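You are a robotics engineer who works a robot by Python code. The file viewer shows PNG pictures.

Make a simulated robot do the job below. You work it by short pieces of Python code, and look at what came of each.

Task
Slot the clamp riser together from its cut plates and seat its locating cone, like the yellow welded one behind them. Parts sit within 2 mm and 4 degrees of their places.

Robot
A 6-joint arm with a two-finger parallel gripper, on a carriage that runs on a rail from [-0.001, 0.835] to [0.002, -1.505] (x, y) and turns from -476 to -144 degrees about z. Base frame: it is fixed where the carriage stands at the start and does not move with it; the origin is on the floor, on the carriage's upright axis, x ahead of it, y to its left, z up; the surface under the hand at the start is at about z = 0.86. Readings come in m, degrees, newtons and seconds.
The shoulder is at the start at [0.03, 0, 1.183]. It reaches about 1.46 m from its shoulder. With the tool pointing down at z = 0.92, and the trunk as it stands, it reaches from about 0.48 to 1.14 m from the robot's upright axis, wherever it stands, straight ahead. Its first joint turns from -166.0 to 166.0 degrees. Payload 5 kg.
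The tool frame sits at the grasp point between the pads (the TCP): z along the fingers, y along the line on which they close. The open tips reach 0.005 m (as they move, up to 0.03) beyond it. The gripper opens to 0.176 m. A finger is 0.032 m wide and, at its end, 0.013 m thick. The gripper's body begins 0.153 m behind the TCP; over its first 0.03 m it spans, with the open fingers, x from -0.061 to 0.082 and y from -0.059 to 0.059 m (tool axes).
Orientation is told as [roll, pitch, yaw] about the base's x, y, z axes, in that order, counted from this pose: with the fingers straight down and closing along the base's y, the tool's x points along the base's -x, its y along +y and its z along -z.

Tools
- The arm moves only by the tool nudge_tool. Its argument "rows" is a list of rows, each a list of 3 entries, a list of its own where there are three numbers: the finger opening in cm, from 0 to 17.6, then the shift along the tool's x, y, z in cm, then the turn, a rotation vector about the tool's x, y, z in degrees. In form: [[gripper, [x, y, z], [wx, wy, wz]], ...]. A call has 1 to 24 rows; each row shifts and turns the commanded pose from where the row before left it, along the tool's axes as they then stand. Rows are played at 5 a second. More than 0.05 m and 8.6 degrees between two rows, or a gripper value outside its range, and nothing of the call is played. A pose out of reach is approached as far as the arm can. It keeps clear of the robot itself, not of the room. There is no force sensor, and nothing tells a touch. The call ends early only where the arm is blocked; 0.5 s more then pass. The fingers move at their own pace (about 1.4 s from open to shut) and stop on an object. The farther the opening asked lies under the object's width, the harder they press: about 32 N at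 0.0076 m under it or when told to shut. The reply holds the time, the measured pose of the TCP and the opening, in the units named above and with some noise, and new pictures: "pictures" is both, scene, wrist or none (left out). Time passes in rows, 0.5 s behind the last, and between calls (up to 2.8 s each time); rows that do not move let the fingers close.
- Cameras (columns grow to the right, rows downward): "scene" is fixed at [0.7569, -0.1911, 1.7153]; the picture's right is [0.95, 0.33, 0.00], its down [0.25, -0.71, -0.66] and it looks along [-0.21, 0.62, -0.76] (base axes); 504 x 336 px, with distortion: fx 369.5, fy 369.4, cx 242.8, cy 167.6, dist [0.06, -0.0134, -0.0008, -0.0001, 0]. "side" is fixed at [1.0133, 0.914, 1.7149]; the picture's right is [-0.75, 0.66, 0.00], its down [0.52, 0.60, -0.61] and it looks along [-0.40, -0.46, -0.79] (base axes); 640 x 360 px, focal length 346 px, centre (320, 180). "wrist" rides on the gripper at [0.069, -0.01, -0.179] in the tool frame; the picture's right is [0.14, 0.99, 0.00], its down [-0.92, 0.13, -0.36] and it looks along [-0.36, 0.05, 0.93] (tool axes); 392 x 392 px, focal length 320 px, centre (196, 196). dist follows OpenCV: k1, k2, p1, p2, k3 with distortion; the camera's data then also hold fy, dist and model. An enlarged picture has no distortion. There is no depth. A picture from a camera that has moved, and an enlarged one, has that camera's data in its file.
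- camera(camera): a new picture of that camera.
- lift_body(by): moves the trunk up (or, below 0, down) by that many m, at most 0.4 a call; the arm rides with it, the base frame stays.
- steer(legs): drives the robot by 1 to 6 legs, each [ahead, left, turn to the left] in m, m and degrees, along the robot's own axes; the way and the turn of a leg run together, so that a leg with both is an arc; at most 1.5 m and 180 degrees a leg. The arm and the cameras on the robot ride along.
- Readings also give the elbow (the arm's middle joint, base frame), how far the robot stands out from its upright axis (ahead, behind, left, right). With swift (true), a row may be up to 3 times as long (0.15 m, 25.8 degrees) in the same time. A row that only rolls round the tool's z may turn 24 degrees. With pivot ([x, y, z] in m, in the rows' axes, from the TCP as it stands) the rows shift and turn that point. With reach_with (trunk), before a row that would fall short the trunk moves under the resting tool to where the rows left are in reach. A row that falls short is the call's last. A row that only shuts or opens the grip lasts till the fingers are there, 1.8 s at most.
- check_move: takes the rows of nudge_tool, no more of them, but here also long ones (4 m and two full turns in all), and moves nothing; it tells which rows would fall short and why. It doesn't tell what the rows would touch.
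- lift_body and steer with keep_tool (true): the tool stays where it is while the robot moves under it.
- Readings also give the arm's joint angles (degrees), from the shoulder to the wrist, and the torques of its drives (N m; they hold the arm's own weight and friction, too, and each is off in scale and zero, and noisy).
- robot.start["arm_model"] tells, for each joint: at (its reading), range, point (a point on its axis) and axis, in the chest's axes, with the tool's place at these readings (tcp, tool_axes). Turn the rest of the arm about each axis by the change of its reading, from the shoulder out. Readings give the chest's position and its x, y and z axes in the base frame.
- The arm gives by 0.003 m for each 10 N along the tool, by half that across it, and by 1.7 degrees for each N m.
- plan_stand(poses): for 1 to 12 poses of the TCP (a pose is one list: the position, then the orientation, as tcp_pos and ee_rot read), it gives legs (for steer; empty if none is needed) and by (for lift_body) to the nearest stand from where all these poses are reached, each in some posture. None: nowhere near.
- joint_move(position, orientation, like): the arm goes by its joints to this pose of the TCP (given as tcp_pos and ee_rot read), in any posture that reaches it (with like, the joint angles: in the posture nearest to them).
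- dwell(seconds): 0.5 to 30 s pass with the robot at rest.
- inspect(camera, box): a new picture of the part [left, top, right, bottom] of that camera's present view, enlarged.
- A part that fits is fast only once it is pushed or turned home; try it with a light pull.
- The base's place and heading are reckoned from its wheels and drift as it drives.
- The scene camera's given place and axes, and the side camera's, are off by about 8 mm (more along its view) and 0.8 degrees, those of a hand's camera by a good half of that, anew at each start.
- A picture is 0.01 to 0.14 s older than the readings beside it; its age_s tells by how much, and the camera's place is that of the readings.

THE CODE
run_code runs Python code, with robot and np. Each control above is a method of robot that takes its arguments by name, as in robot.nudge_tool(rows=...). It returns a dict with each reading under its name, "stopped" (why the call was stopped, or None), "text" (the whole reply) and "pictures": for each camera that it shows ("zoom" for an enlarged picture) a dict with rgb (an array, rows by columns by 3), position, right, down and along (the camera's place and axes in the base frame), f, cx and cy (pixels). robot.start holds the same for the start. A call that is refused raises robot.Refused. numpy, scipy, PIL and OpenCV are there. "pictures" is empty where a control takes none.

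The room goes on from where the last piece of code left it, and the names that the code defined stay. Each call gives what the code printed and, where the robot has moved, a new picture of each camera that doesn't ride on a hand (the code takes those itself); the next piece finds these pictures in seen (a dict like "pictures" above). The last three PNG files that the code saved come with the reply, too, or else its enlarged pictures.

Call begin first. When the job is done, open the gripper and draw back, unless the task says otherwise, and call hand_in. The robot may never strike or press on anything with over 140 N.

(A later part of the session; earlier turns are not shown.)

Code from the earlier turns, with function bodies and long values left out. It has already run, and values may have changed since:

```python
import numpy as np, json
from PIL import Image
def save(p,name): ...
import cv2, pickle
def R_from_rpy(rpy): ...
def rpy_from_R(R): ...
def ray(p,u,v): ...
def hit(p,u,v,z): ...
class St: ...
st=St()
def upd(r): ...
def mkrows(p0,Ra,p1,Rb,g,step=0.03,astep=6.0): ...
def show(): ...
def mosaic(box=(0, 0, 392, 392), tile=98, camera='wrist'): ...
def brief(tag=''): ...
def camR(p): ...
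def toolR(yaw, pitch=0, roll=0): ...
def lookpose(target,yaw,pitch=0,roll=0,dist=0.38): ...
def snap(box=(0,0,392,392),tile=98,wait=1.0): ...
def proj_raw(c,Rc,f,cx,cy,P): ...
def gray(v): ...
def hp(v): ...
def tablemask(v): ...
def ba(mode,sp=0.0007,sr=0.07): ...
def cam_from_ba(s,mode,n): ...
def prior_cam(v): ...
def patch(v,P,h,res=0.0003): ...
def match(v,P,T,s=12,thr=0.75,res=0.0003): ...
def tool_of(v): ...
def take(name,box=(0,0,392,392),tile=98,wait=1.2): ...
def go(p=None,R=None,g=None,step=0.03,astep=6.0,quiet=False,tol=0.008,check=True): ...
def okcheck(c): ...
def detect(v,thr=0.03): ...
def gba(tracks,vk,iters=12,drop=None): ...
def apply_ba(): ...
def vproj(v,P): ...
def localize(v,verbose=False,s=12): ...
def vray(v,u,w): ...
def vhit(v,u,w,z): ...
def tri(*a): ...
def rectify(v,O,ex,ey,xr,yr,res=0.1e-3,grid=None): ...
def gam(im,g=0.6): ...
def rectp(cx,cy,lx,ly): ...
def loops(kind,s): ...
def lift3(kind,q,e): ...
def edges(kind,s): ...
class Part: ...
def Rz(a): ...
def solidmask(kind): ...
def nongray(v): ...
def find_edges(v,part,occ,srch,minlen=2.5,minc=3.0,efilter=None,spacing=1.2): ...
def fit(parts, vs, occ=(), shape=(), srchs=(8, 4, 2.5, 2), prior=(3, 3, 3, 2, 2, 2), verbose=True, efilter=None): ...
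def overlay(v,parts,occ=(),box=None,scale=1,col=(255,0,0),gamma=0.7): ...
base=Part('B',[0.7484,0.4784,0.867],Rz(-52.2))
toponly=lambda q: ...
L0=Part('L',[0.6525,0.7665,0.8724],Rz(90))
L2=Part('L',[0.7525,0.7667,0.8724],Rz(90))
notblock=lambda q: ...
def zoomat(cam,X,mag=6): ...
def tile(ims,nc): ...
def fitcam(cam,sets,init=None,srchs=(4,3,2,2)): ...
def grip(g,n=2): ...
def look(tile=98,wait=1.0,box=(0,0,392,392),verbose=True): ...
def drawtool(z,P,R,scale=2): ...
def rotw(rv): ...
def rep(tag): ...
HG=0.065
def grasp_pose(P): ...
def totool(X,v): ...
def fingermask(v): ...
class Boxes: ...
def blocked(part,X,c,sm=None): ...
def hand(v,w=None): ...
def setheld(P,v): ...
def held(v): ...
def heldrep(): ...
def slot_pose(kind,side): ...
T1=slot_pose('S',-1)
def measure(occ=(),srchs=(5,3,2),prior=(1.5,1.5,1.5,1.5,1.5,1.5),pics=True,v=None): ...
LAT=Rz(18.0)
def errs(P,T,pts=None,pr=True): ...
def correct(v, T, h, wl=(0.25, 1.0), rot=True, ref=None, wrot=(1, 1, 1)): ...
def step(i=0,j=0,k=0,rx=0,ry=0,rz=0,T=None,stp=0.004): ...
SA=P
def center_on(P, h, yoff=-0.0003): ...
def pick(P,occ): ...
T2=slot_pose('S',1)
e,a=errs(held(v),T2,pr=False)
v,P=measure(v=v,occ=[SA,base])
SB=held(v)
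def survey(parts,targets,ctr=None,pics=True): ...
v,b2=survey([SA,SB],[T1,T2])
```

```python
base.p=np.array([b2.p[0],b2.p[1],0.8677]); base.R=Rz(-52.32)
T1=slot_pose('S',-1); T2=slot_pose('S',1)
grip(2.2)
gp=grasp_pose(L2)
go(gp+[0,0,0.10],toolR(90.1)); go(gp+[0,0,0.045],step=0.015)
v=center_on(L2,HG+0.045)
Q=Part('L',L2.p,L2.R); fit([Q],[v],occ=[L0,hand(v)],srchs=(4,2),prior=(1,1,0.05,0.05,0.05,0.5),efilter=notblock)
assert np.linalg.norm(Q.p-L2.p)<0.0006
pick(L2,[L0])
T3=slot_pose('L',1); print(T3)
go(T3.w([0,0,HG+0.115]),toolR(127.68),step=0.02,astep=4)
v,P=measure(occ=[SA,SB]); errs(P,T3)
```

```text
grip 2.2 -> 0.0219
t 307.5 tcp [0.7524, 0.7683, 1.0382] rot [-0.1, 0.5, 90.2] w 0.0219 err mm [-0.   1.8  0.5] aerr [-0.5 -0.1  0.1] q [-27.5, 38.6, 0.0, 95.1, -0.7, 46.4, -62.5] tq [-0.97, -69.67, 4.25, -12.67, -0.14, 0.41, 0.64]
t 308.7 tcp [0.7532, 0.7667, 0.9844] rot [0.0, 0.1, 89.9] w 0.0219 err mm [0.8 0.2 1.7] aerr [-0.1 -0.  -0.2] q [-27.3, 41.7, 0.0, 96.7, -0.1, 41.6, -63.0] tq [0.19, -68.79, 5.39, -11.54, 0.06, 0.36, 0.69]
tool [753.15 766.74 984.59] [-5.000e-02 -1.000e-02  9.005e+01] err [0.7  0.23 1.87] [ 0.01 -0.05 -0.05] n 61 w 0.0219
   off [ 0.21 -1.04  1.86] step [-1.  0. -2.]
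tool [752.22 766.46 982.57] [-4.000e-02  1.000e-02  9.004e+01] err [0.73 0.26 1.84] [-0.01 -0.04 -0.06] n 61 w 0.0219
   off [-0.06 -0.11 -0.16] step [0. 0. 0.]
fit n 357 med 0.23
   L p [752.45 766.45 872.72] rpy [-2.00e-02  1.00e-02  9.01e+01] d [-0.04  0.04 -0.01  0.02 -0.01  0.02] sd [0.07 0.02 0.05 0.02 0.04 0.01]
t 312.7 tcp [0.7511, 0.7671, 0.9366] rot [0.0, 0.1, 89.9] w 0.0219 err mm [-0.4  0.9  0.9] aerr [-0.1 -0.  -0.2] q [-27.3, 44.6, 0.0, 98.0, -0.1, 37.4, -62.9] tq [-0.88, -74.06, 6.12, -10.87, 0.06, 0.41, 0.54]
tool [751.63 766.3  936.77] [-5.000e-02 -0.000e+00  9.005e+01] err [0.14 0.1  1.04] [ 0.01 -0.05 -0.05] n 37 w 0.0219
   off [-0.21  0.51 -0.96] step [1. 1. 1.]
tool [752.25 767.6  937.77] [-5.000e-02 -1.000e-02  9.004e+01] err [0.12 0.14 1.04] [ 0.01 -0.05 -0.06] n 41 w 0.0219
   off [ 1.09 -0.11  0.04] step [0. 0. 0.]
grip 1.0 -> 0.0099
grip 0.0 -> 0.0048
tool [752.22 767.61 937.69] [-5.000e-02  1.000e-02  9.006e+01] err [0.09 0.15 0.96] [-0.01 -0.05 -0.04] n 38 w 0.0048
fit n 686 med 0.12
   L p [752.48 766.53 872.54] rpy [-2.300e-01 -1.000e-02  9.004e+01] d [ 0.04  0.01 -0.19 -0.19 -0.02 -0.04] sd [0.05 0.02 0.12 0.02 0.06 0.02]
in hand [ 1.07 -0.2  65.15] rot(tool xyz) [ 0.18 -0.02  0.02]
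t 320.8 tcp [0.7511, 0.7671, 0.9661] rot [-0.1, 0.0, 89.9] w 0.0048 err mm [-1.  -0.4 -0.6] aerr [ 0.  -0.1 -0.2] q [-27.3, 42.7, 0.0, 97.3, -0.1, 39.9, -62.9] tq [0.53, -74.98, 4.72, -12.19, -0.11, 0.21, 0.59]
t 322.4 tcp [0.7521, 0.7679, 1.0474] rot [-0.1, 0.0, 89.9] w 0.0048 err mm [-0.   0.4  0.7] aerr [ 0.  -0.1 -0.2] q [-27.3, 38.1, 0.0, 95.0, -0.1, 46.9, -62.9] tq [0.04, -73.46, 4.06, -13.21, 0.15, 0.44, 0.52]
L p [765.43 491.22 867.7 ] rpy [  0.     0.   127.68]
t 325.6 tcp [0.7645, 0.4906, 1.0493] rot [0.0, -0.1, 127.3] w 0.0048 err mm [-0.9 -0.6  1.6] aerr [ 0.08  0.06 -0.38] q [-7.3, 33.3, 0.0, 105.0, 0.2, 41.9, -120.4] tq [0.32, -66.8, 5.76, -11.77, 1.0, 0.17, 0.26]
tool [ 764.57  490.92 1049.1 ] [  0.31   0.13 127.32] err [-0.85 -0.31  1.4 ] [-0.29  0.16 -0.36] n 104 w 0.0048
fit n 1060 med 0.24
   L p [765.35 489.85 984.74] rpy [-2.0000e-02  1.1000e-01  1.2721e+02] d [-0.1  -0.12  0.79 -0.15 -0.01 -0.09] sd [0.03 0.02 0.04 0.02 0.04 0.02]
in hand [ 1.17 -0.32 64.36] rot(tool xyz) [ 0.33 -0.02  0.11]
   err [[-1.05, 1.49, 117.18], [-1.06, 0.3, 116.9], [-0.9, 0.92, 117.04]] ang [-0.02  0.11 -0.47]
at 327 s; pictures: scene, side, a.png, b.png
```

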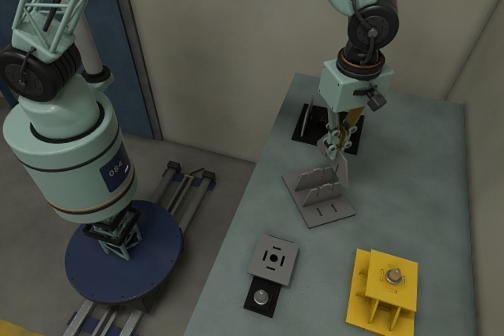

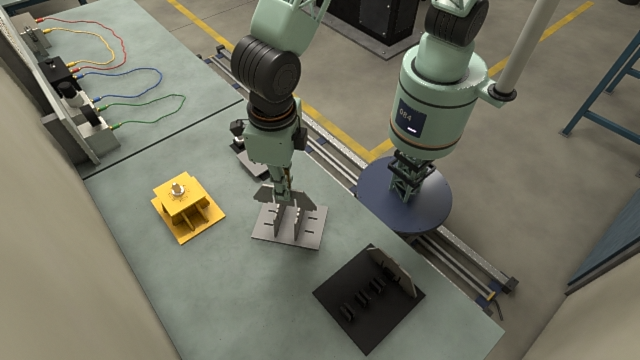

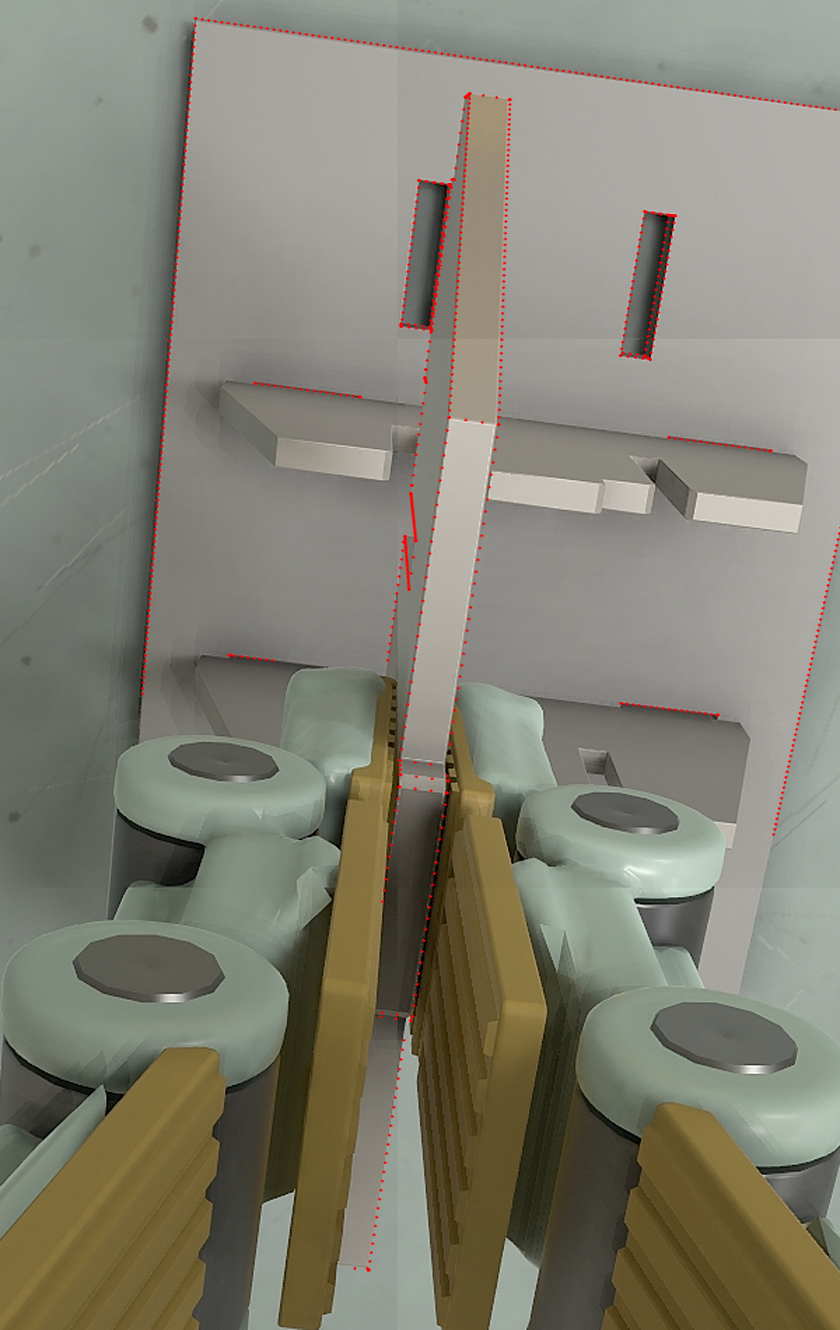

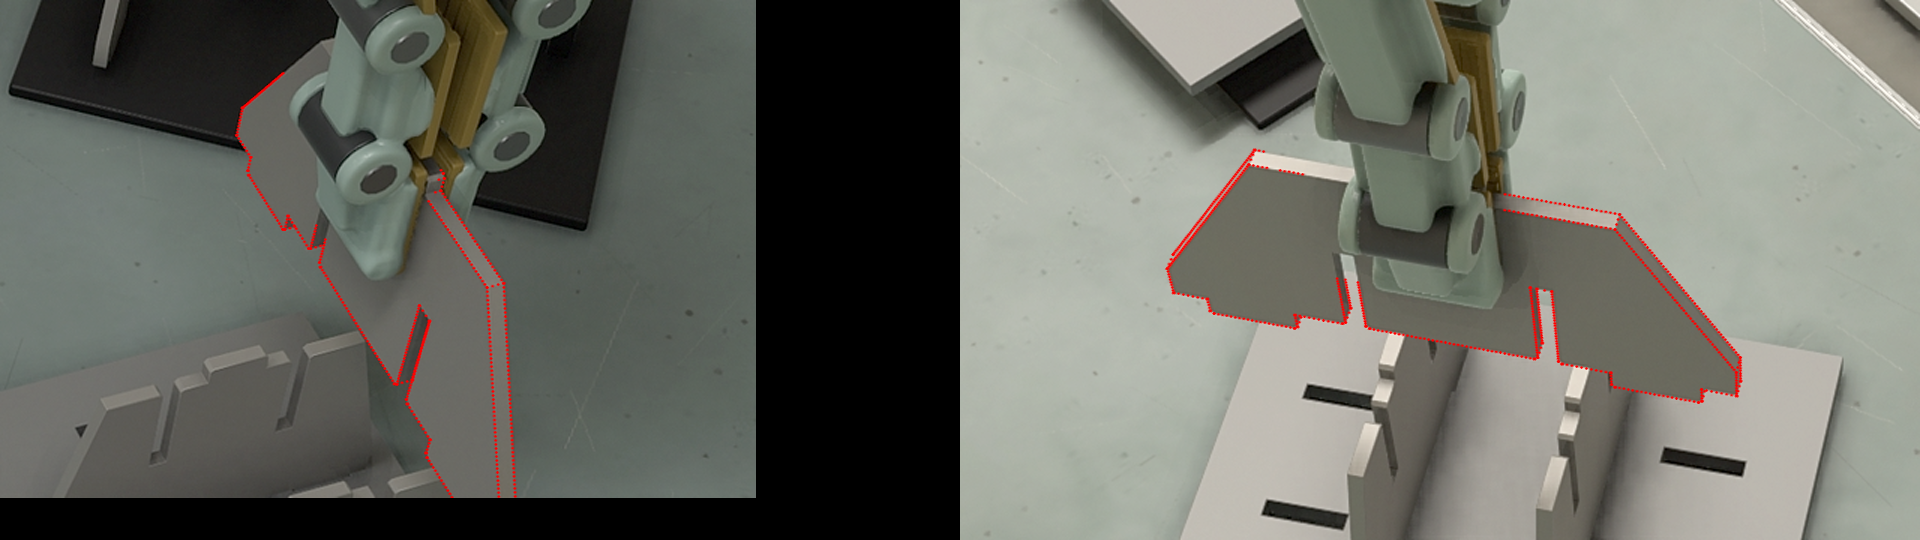

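```python
def shifted(T,dx,dy): return Part(T.kind,T.w([dx*1e-3,dy*1e-3,0]),T.R)
A3=shifted(T3,-0.05,-0.2)
correct(v,A3,0.090,wl=(0.5,1),ref=[0,0,0.01]); v=look(); errs(held(v),A3)
correct(v,A3,0.080,wl=(0.5,1),ref=[0,0,0.01]); v,P=measure(occ=[SA,SB],pics=False); errs(P,A3)
Image.fromarray(tile([gam(z['rgb'],0.8) for z in st.z],2)).save('b.png')
```

```text
step [  1.   1. -27.] turn [0.  0.  0.5] predict [-0.37 -0.19  0.04]
tool [ 765.81  492.1  1021.49] [-6.0000e-02  2.3000e-01  1.2782e+02] err [-0.26 -0.39  0.79] [-0.15 -0.19 -0.36] n 102 w 0.0048
   err [[-0.96, -1.11, 89.7], [-0.96, -1.05, 89.17], [-0.67, -0.55, 89.43]] ang [-0.39  0.21  0.03]
   step [-1.  1. -9.] turn [0.  0.5 0. ] predict [0.55 0.09 0.43]
tool [ 764.54  493.52 1012.11] [4.0000e-01 3.0000e-02 1.2782e+02] err [-0.27  0.4   0.41] [-0.11 -0.18 -0.36] n 98 w 0.0048
fit n 1127 med 0.23
   L p [765.18 492.47 947.53] rpy [ 7.0000e-02 -0.0000e+00  1.2772e+02] d [-0.02  0.01 -0.22 -0.   -0.01  0.01] sd [0.03 0.02 0.04 0.02 0.04 0.02]
in hand [ 1.19 -0.31 64.58] rot(tool xyz) [ 0.33 -0.03  0.1 ]
   err [[1.19, -0.4, 79.82], [1.19, -0.31, 79.84], [1.19, -0.45, 79.83]] ang [ 0.07 -0.    0.04]
at 331 s; pictures: scene, side, b.png
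```

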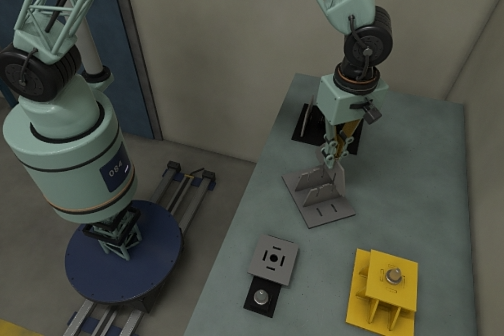

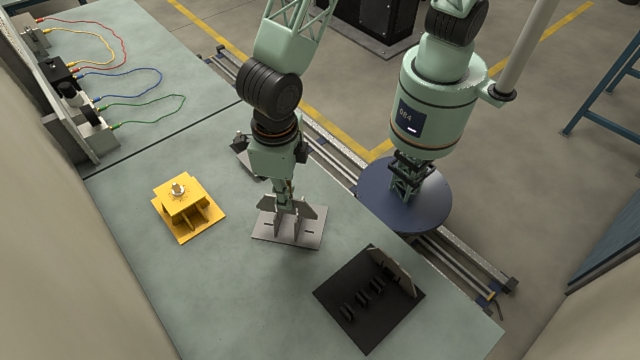

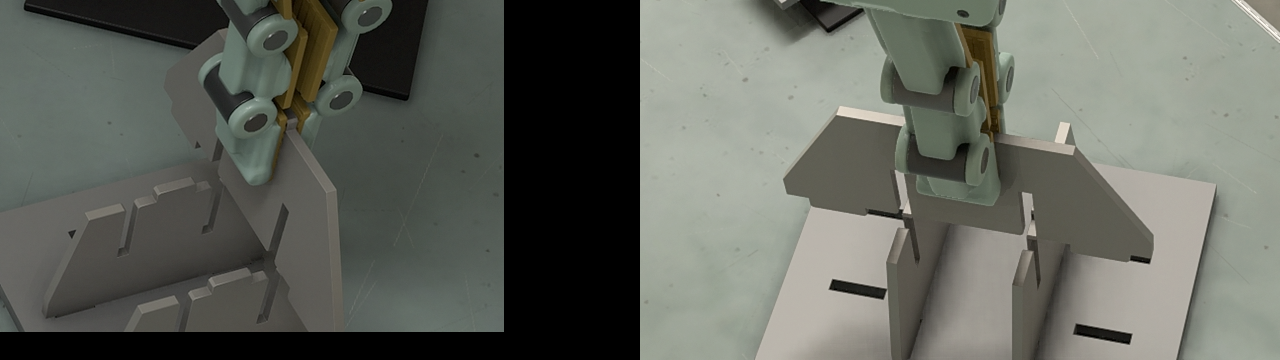

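```python
def descend(A,hs,wl=(0.6,1),ref=[0,0,0.01],lim=(1.0,0.7),rot=False):
    for h in hs:
        correct(st.v,A,h*1e-3,wl=wl,ref=ref,rot=rot); v=look(); e,a=errs(held(v),A)
        if abs(e[:2,0]).max()>lim[0] or abs(e[:2,1]).max()>lim[1] or e[:2,2].mean()-h>1.5: print('halt'); return False
    return True
descend(A3,[75,72,62,50,40,37])
v,P=measure(v=st.v,occ=[SA,SB]); errs(P,A3)
```

```text
step [ 0. -1. -5.] turn [0. 0. 0.] predict [ 0.25 -0.04 -0.17]
tool [ 765.12  492.32 1007.55] [4.1000e-01 3.0000e-02 1.2782e+02] err [0.   0.15 0.85] [-0.13 -0.17 -0.36] n 96 w 0.0048
   err [[-0.12, -0.11, 75.27], [-0.12, -0.02, 75.27], [-0.12, -0.17, 75.27]] ang [ 0.08 -0.    0.04]
   step [ 0.  0. -3.] turn [0. 0. 0.] predict [-0.12 -0.09  0.27]
tool [ 764.27  491.99 1004.3 ] [4.0000e-01 3.0000e-02 1.2782e+02] err [-0.85 -0.18  0.6 ] [-0.12 -0.18 -0.36] n 92 w 0.0048
   err [[0.14, 0.75, 72.02], [0.14, 0.85, 72.03], [0.14, 0.71, 72.02]] ang [ 0.07 -0.    0.04]
halt
fit n 1141 med 0.21
   L p [764.9  490.96 939.83] rpy [7.0000e-02 2.0000e-02 1.2772e+02] d [ 0.02 -0.01  0.11  0.    0.02  0.  ] sd [0.03 0.02 0.04 0.02 0.04 0.02]
in hand [ 1.17 -0.32 64.47] rot(tool xyz) [ 0.33 -0.01  0.1 ]
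   err [[0.16, 0.73, 72.16], [0.16, 0.84, 72.11], [0.19, 0.69, 72.13]] ang [0.07 0.02 0.04]
at 335 s; pictures: scene, side, a.png, b.png
```

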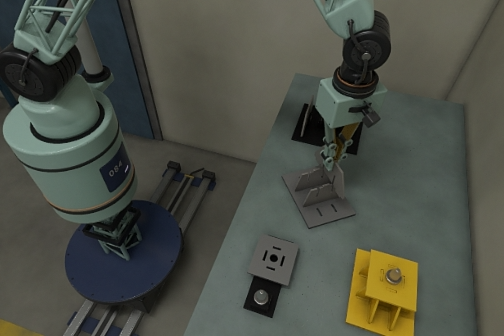

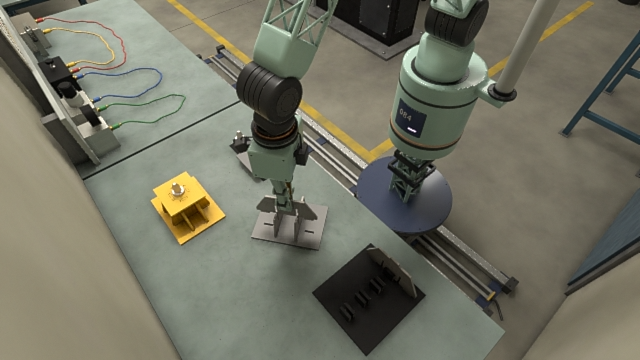

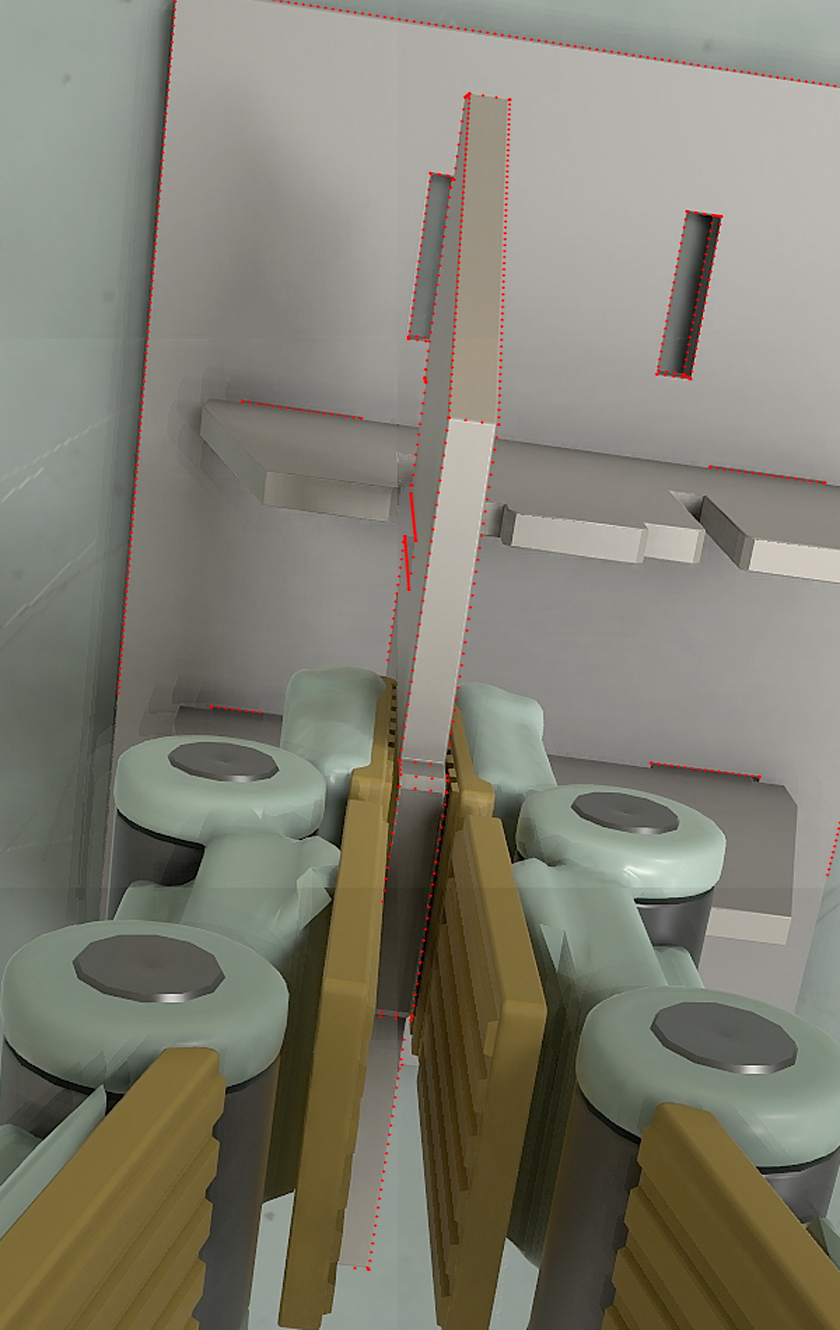

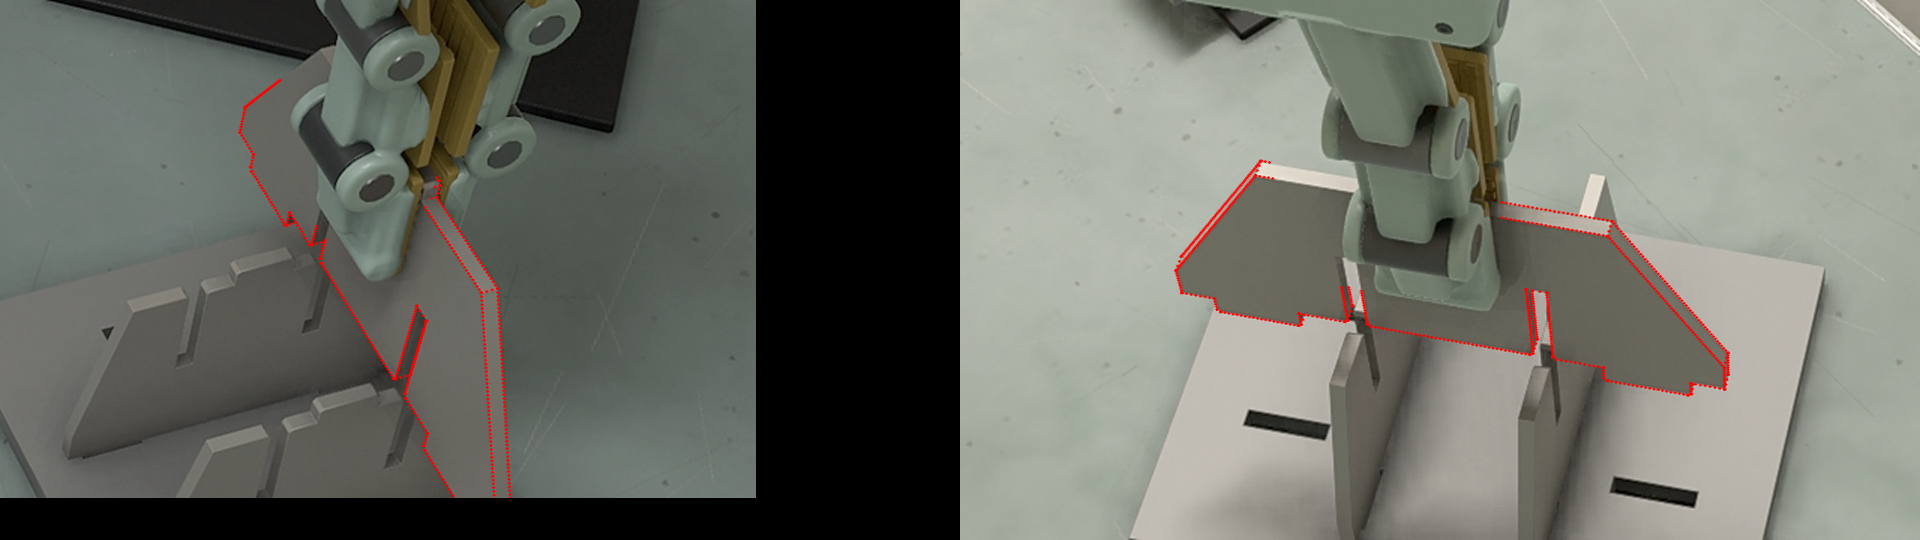

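```python
def centre_cell(ax,sgn=1,stay=False):
    # move the command in small steps until the arm takes its next 1 mm step; then put it mid-step
    d=LAT[:,ax]*sgn; upd(robot.dwell(seconds=0.6)); p0=st.p.copy()
    for n in range(1,12):
        t0=st.r['clock']; go(st.cp+d*0.00015,quiet=True); dt=st.r['clock']-t0
        if np.abs(st.p-p0).max()>0.00025: break
    print('   axis',ax,'jumped after',round(n*0.15,2),'mm; dt',round(dt,2))
    go(st.cp+d*(0.00035 if stay else -0.00065),quiet=True)
centre_cell(0,1,stay=True); v=look(); errs(held(v),A3)
centre_cell(1,1); v=look(); errs(held(v),A3)
v=step(k=-2,T=A3)
Image.fromarray(cv2.resize(v['rgb'],(392,392),interpolation=cv2.INTER_AREA)).save('a.png')
```

```text
axis 0 jumped after 0.75 mm; dt 0.6
tool [ 765.43  492.41 1004.77] [4.0000e-01 3.0000e-02 1.2782e+02] err [-0.74 -0.1   1.07] [-0.12 -0.18 -0.36] n 92 w 0.0048
   err [[-0.21, -0.44, 72.63], [-0.21, -0.34, 72.57], [-0.18, -0.49, 72.6]] ang [0.07 0.02 0.04]
   axis 1 jumped after 1.05 mm; dt 0.7
tool [ 765.61  492.51 1004.28] [4.0000e-01 3.0000e-02 1.2782e+02] err [-0.43 -0.38  0.58] [-0.12 -0.18 -0.36] n 91 w 0.0048
   err [[-0.25, -0.66, 72.14], [-0.25, -0.55, 72.08], [-0.22, -0.7, 72.11]] ang [0.07 0.02 0.04]
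tool [ 765.99  492.58 1002.64] [4.0000e-01 4.0000e-02 1.2782e+02] err [-0.05 -0.32  0.94] [-0.12 -0.19 -0.36] n 90 w 0.0048
   err [[-0.43, -0.99, 70.51], [-0.43, -0.89, 70.44], [-0.39, -1.03, 70.47]] ang [0.07 0.03 0.04]
at 344 s; pictures: scene, side, a.png
```

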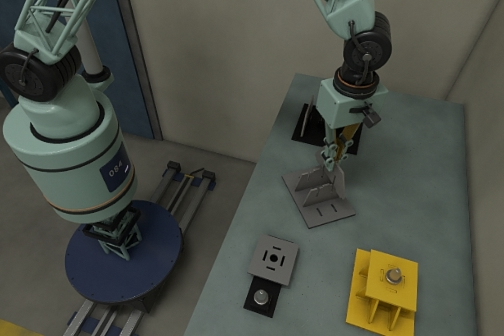

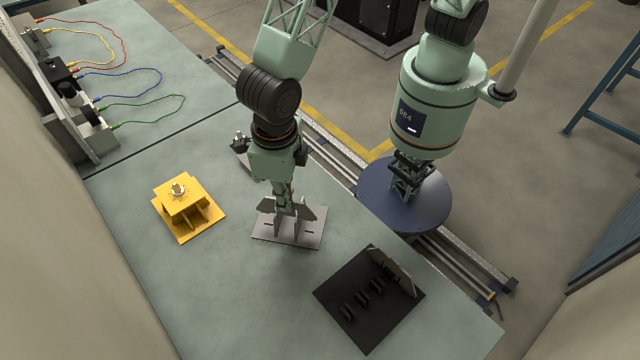

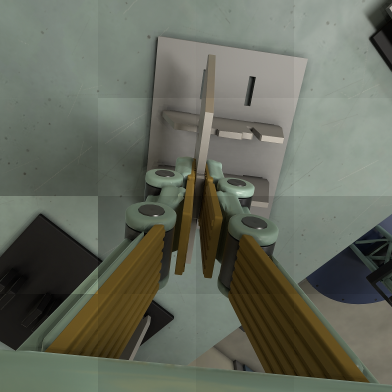

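```python
v=step(i=-1,T=A3)
descend(A3,[66,58,50,44,40,37],lim=(0.9,1.1))
v,P=measure(v=st.v,occ=[SA,SB]); errs(P,A3)
```

```text
tool [ 765.12  492.28 1002.41] [3.9000e-01 3.0000e-02 1.2782e+02] err [ 0.03 -0.3   0.71] [-0.11 -0.19 -0.36] n 81 w 0.0048
   err [[-0.13, -0.13, 70.27], [-0.13, -0.02, 70.21], [-0.1, -0.16, 70.24]] ang [0.06 0.02 0.04]
   step [ 0.  0. -4.] turn [0. 0. 0.] predict [-0.12 -0.1   0.24]
tool [765.24 492.34 999.19] [4.0000e-01 4.0000e-02 1.2782e+02] err [ 0.15 -0.25  1.49] [-0.13 -0.18 -0.36] n 89 w 0.0048
   err [[-0.17, -0.24, 67.06], [-0.17, -0.14, 66.98], [-0.13, -0.29, 67.02]] ang [0.07 0.03 0.04]
   step [ 0.  0. -9.] turn [0. 0. 0.] predict [-0.16 -0.21  0.02]
tool [765.49 492.36 989.73] [4.0000e-01 3.0000e-02 1.2782e+02] err [ 0.4  -0.22  1.03] [-0.12 -0.18 -0.36] n 83 w 0.0048
   err [[-0.3, -0.46, 57.59], [-0.3, -0.36, 57.53], [-0.26, -0.51, 57.56]] ang [0.07 0.03 0.04]
   step [ 0.  0. -8.] turn [0. 0. 0.] predict [-0.29 -0.43 -0.44]
tool [765.78 492.45 981.77] [4.1000e-01 5.0000e-02 1.2782e+02] err [ 0.69 -0.14  1.07] [-0.14 -0.19 -0.36] n 75 w 0.0048
   err [[-0.42, -0.73, 49.65], [-0.42, -0.63, 49.55], [-0.37, -0.79, 49.6]] ang [0.08 0.04 0.04]
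   step [-1.  0. -6.] turn [0. 0. 0.] predict [-0.08  0.24 -0.4 ]
tool [764.53 492.05 975.65] [4.1000e-01 5.0000e-02 1.2782e+02] err [ 0.39 -0.22  0.95] [-0.14 -0.18 -0.36] n 75 w 0.0048
   err [[0.03, 0.5, 43.53], [0.03, 0.61, 43.43], [0.08, 0.44, 43.48]] ang [0.08 0.04 0.04]
   step [ 1.  0. -3.] turn [0. 0. 0.] predict [-0.3  -0.41  0.48]
tool [765.48 492.44 972.71] [4.1000e-01 5.0000e-02 1.2782e+02] err [ 0.39 -0.15  1.01] [-0.14 -0.18 -0.36] n 71 w 0.0048
   err [[-0.25, -0.48, 40.59], [-0.25, -0.38, 40.5], [-0.19, -0.54, 40.54]] ang [0.08 0.04 0.04]
   step [ 0.  0. -4.] turn [0. 0. 0.] predict [-0.23 -0.45 -0.46]
tool [764.56 492.08 968.57] [4.2000e-01 4.0000e-02 1.2782e+02] err [-0.53 -0.5   0.87] [-0.13 -0.17 -0.36] n 69 w 0.0048
   err [[0.04, 0.46, 36.44], [0.04, 0.57, 36.37], [0.08, 0.4, 36.4]] ang [0.09 0.03 0.04]
fit n 997 med 0.26
   L p [765.15 491.   903.96] rpy [ 1.1000e-01 -4.0000e-02  1.2773e+02] d [-0.    0.05 -0.14  0.02 -0.07  0.01] sd [0.03 0.02 0.04 0.02 0.04 0.02]
in hand [ 1.17 -0.27 64.61] rot(tool xyz) [ 0.31 -0.08  0.09]
   err [[0.05, 0.5, 36.22], [0.05, 0.64, 36.31], [-0.0, 0.42, 36.26]] ang [ 0.11 -0.04  0.05]
at 356 s; pictures: scene, side, a.png, b.png
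```

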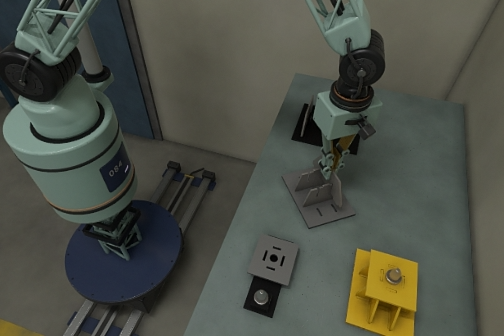

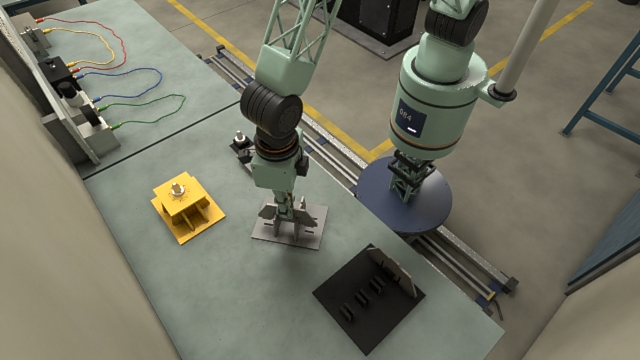

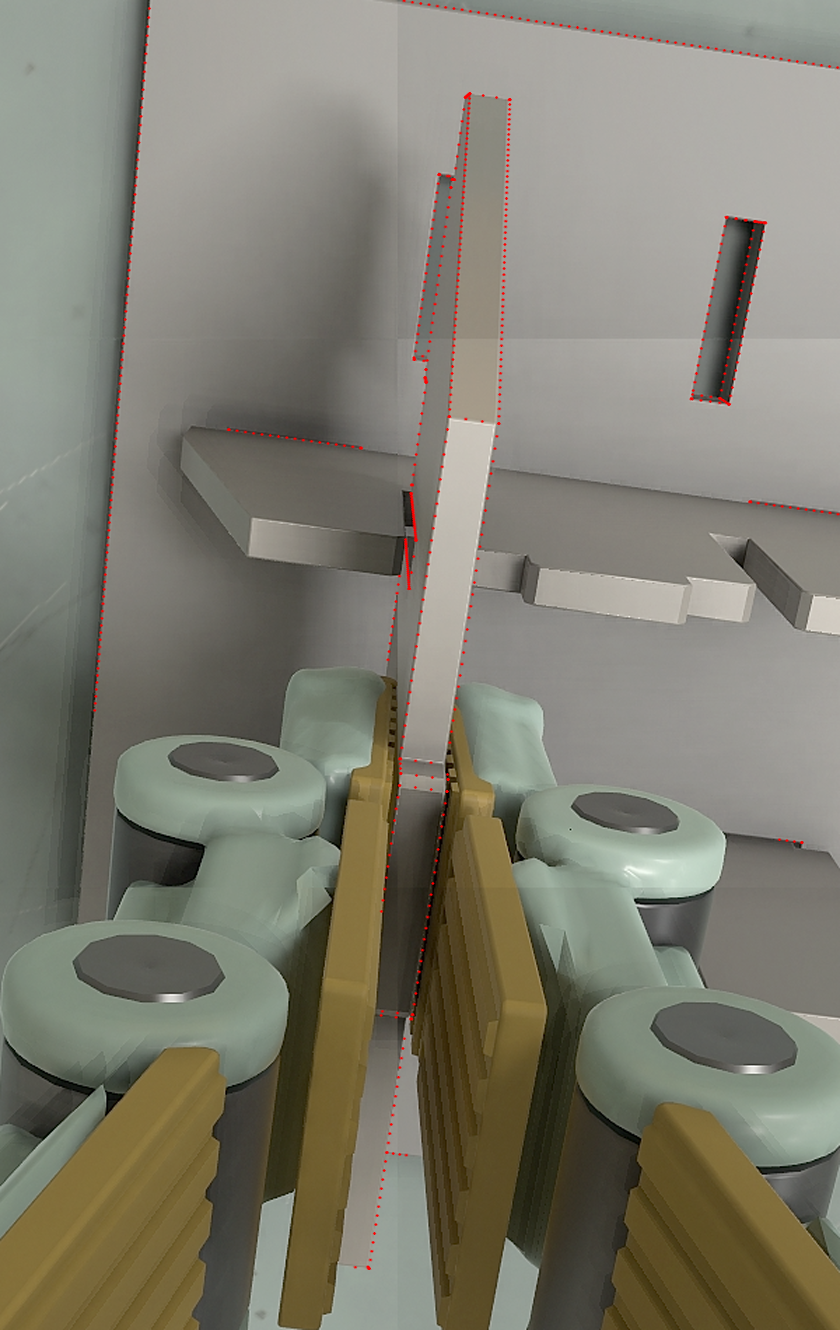

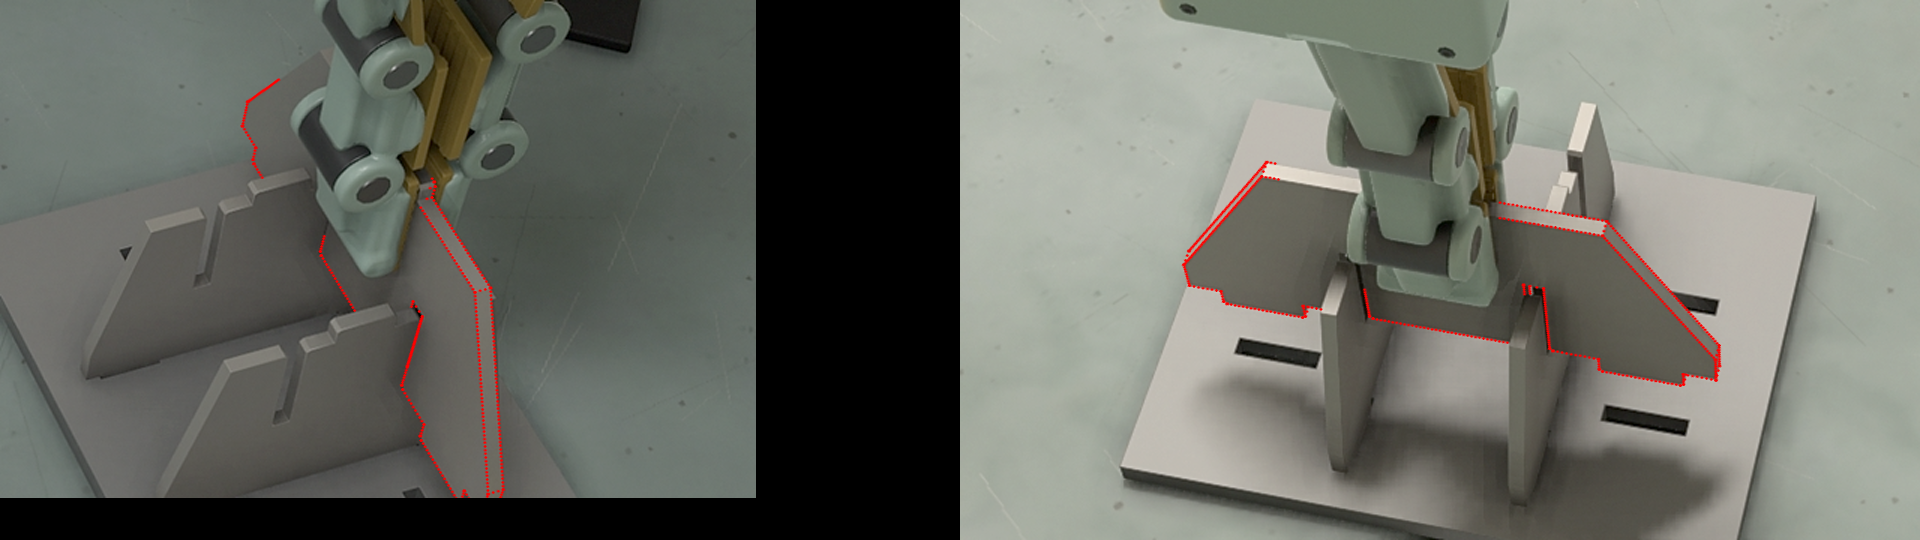

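```python
for k in [-2,-2,-4,-8,-7,-4]:
    v=step(k=k,T=A3); e,a=errs(held(v),A3,pr=False)
    if (v['P']-st.cp)[2]>0.0025: print('halt'); break
v,P=measure(v=st.v,occ=[SA,SB,base]); errs(P,T3)
fit([SA,SB],[v,*st.z],occ=[P,base,hand(v)],srchs=(4,3,2)); errs(SA,T1); errs(SB,T2)
```

```text
tool [764.66 492.15 966.87] [4.2000e-01 5.0000e-02 1.2782e+02] err [-0.43 -0.44  1.17] [-0.14 -0.18 -0.36] n 61 w 0.0048
   err [[0.03, 0.39, 34.53], [0.03, 0.52, 34.59], [-0.01, 0.31, 34.56]] ang [ 0.11 -0.03  0.05]
tool [764.84 492.22 964.6 ] [4.000e-01 6.000e-02 1.278e+02] err [-0.25 -0.37  0.9 ] [-0.14 -0.2  -0.38] n 63 w 0.0048
   err [[-0.04, 0.2, 32.27], [-0.04, 0.28, 32.31], [-0.06, 0.13, 32.29]] ang [ 0.09 -0.02  0.03]
tool [764.87 492.22 960.48] [4.3000e-01 5.0000e-02 1.2782e+02] err [-0.22 -0.36  0.78] [-0.15 -0.16 -0.36] n 65 w 0.0048
   err [[-0.04, 0.19, 28.14], [-0.04, 0.33, 28.2], [-0.08, 0.1, 28.17]] ang [ 0.12 -0.03  0.06]
tool [764.88 492.22 952.28] [4.3000e-01 4.0000e-02 1.2782e+02] err [-0.21 -0.37  0.58] [-0.14 -0.16 -0.36] n 65 w 0.0048
   err [[-0.04, 0.18, 19.93], [-0.04, 0.31, 20.02], [-0.09, 0.09, 19.97]] ang [ 0.12 -0.03  0.05]
tool [765.04 492.24 945.76] [4.1000e-01 4.0000e-02 1.2782e+02] err [-0.05 -0.35  1.06] [-0.13 -0.18 -0.36] n 61 w 0.0048
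   err [[-0.12, 0.03, 13.41], [-0.12, 0.16, 13.49], [-0.17, -0.05, 13.45]] ang [ 0.1  -0.03  0.05]
tool [765.13 492.3  941.5 ] [4.3000e-01 5.0000e-02 1.2783e+02] err [ 0.04 -0.28  0.8 ] [-0.15 -0.17 -0.35] n 67 w 0.0048
   err [[-0.14, -0.07, 9.16], [-0.14, 0.08, 9.23], [-0.17, -0.16, 9.19]] ang [ 0.12 -0.02  0.06]
fit n 928 med 0.2
   L p [765.68 491.24 876.78] rpy [ 1.3000e-01 -2.0000e-02  1.2773e+02] d [ 0.05 -0.   -0.11  0.01  0.   -0.01] sd [0.03 0.03 0.05 0.02 0.04 0.02]
in hand [ 1.12 -0.27 64.72] rot(tool xyz) [ 0.3  -0.07  0.1 ]
   err [[-0.14, -0.25, 9.06], [-0.14, -0.13, 9.11], [-0.17, -0.36, 9.08]] ang [ 0.13 -0.02  0.05]
fit n 1573 med 0.2
   S p [731.16 500.39 867.92] rpy [-0.   -0.21 37.44] d [ 0.17 -0.09  0.14 -0.05 -0.16 -0.16] sd [0.04 0.04 0.08 0.05 0.06 0.03]
   S p [765.72 455.65 867.67] rpy [ 1.000e-02 -1.100e-01  3.759e+01] d [-0.02 -0.02 -0.1  -0.06  0.01 -0.14] sd [0.03 0.02 0.05 0.02 0.03 0.02]
   err [[0.51, 0.42, 0.03], [0.51, -0.02, 0.4], [0.23, 0.2, 0.21]] ang [-0.   -0.21 -0.24]
   err [[0.5, -0.25, -0.13], [0.5, -0.41, 0.07], [0.36, -0.34, -0.03]] ang [ 0.01 -0.11 -0.09]
at 365 s; pictures: scene, side, a.png, b.png
```

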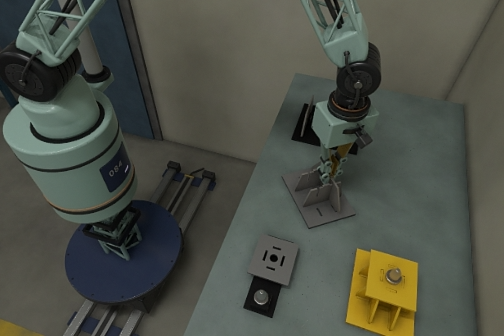

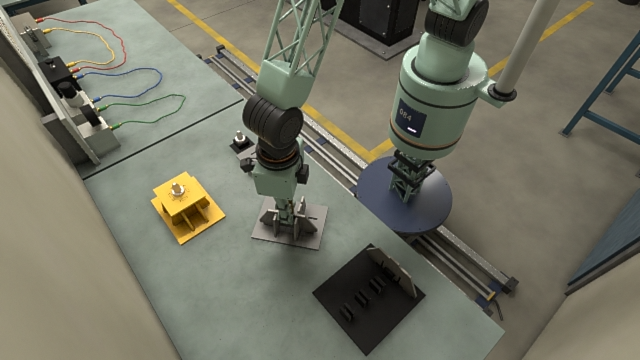

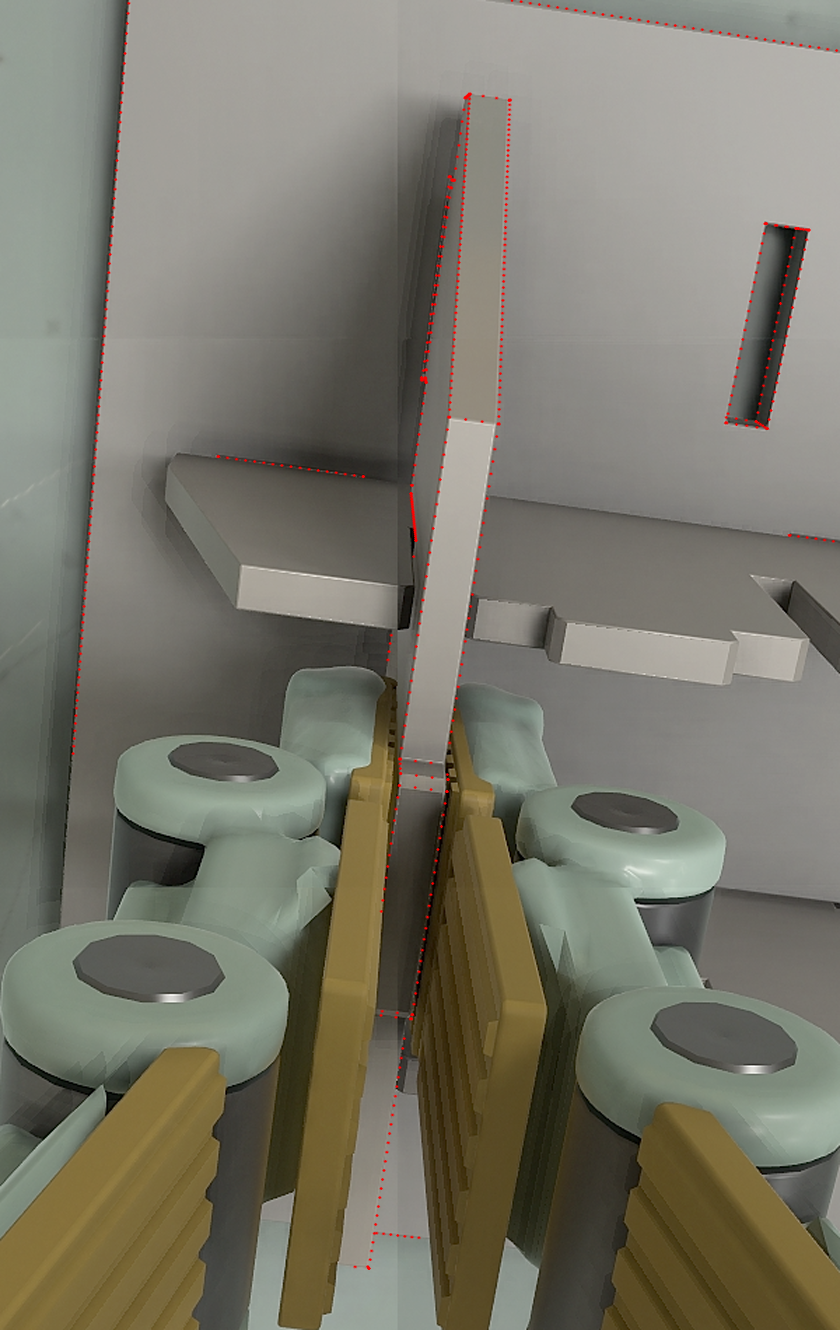

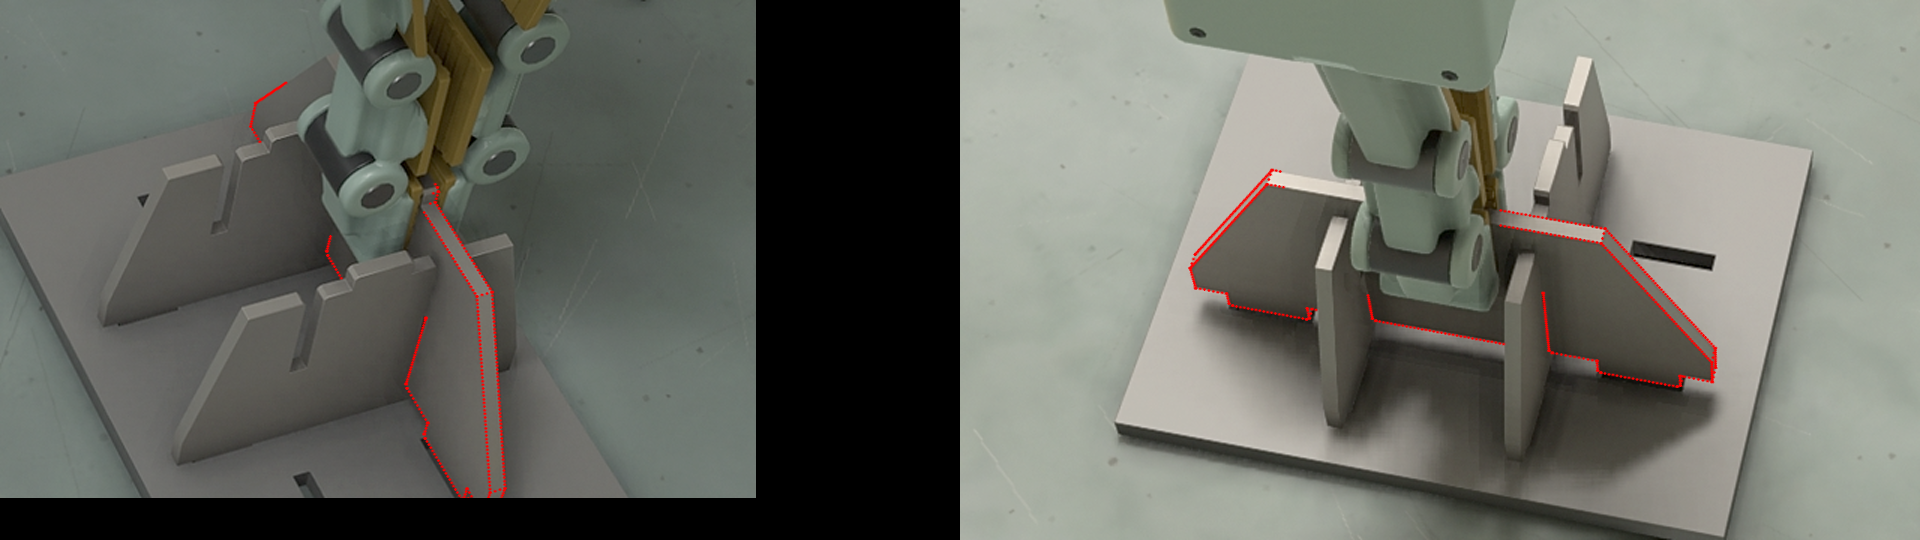

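```python
def seat(T,ks,occ):
    z0=(st.v['P']-st.cp)[2]
    for k in ks:
        v=step(k=k,T=T); e,a=errs(held(v),T,pr=False)
        if (v['P']-st.cp)[2]-z0>0.0009: print('contact at',e[:2,2].round(2)); break
    v,P=measure(v=st.v,occ=occ); errs(P,T); return P
P=seat(T3,[-2,-2,-3,-2,-1],[SA,SB,base])
```

```text
tool [764.65 492.12 939.5 ] [4.3000e-01 5.0000e-02 1.2782e+02] err [-0.44 -0.47  0.8 ] [-0.15 -0.17 -0.36] n 63 w 0.0048
   err [[0.01, 0.24, 7.04], [0.01, 0.35, 7.11], [-0.02, 0.13, 7.07]] ang [ 0.12 -0.02  0.05]
tool [764.71 492.13 937.79] [4.0000e-01 4.0000e-02 1.2781e+02] err [-0.38 -0.45  1.09] [-0.13 -0.19 -0.37] n 55 w 0.0048
   err [[-0.01, 0.17, 5.33], [-0.01, 0.24, 5.41], [-0.05, 0.07, 5.37]] ang [ 0.1  -0.03  0.03]
tool [764.81 492.16 934.57] [4.2000e-01 5.0000e-02 1.2783e+02] err [-0.28 -0.42  0.87] [-0.15 -0.17 -0.35] n 57 w 0.0048
   err [[-0.05, 0.07, 2.12], [-0.05, 0.2, 2.18], [-0.08, -0.02, 2.15]] ang [ 0.12 -0.02  0.05]
tool [764.8  492.19 932.77] [4.4000e-01 4.0000e-02 1.2783e+02] err [-0.29 -0.4   1.07] [-0.15 -0.16 -0.35] n 56 w 0.0048
   err [[-0.02, 0.08, 0.31], [-0.02, 0.21, 0.39], [-0.06, -0.04, 0.35]] ang [ 0.14 -0.03  0.05]
tool [764.75 492.24 932.68] [4.2000e-01 1.0000e-02 1.2784e+02] err [-0.34 -0.35  1.98] [-0.11 -0.16 -0.34] n 56 w 0.0048
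   err [[0.09, 0.04, 0.18], [0.09, 0.21, 0.34], [0.0, -0.02, 0.26]] ang [ 0.11 -0.06  0.07]
contact at [0.18 0.34]
fit n 859 med 0.21
   L p [765.44 491.1  867.92] rpy [7.0000e-02 4.0000e-02 1.2772e+02] d [-0.18 -0.05 -0.04 -0.04  0.1  -0.02] sd [0.04 0.03 0.06 0.02 0.05 0.02]
in hand [ 1.3  -0.32 64.76] rot(tool xyz) [0.34 0.03 0.12]
   err [[-0.11, 0.01, 0.27], [-0.11, 0.13, 0.17], [-0.05, -0.03, 0.22]] ang [0.07 0.04 0.04]
at 373 s; pictures: scene, side, a.png, b.png
```

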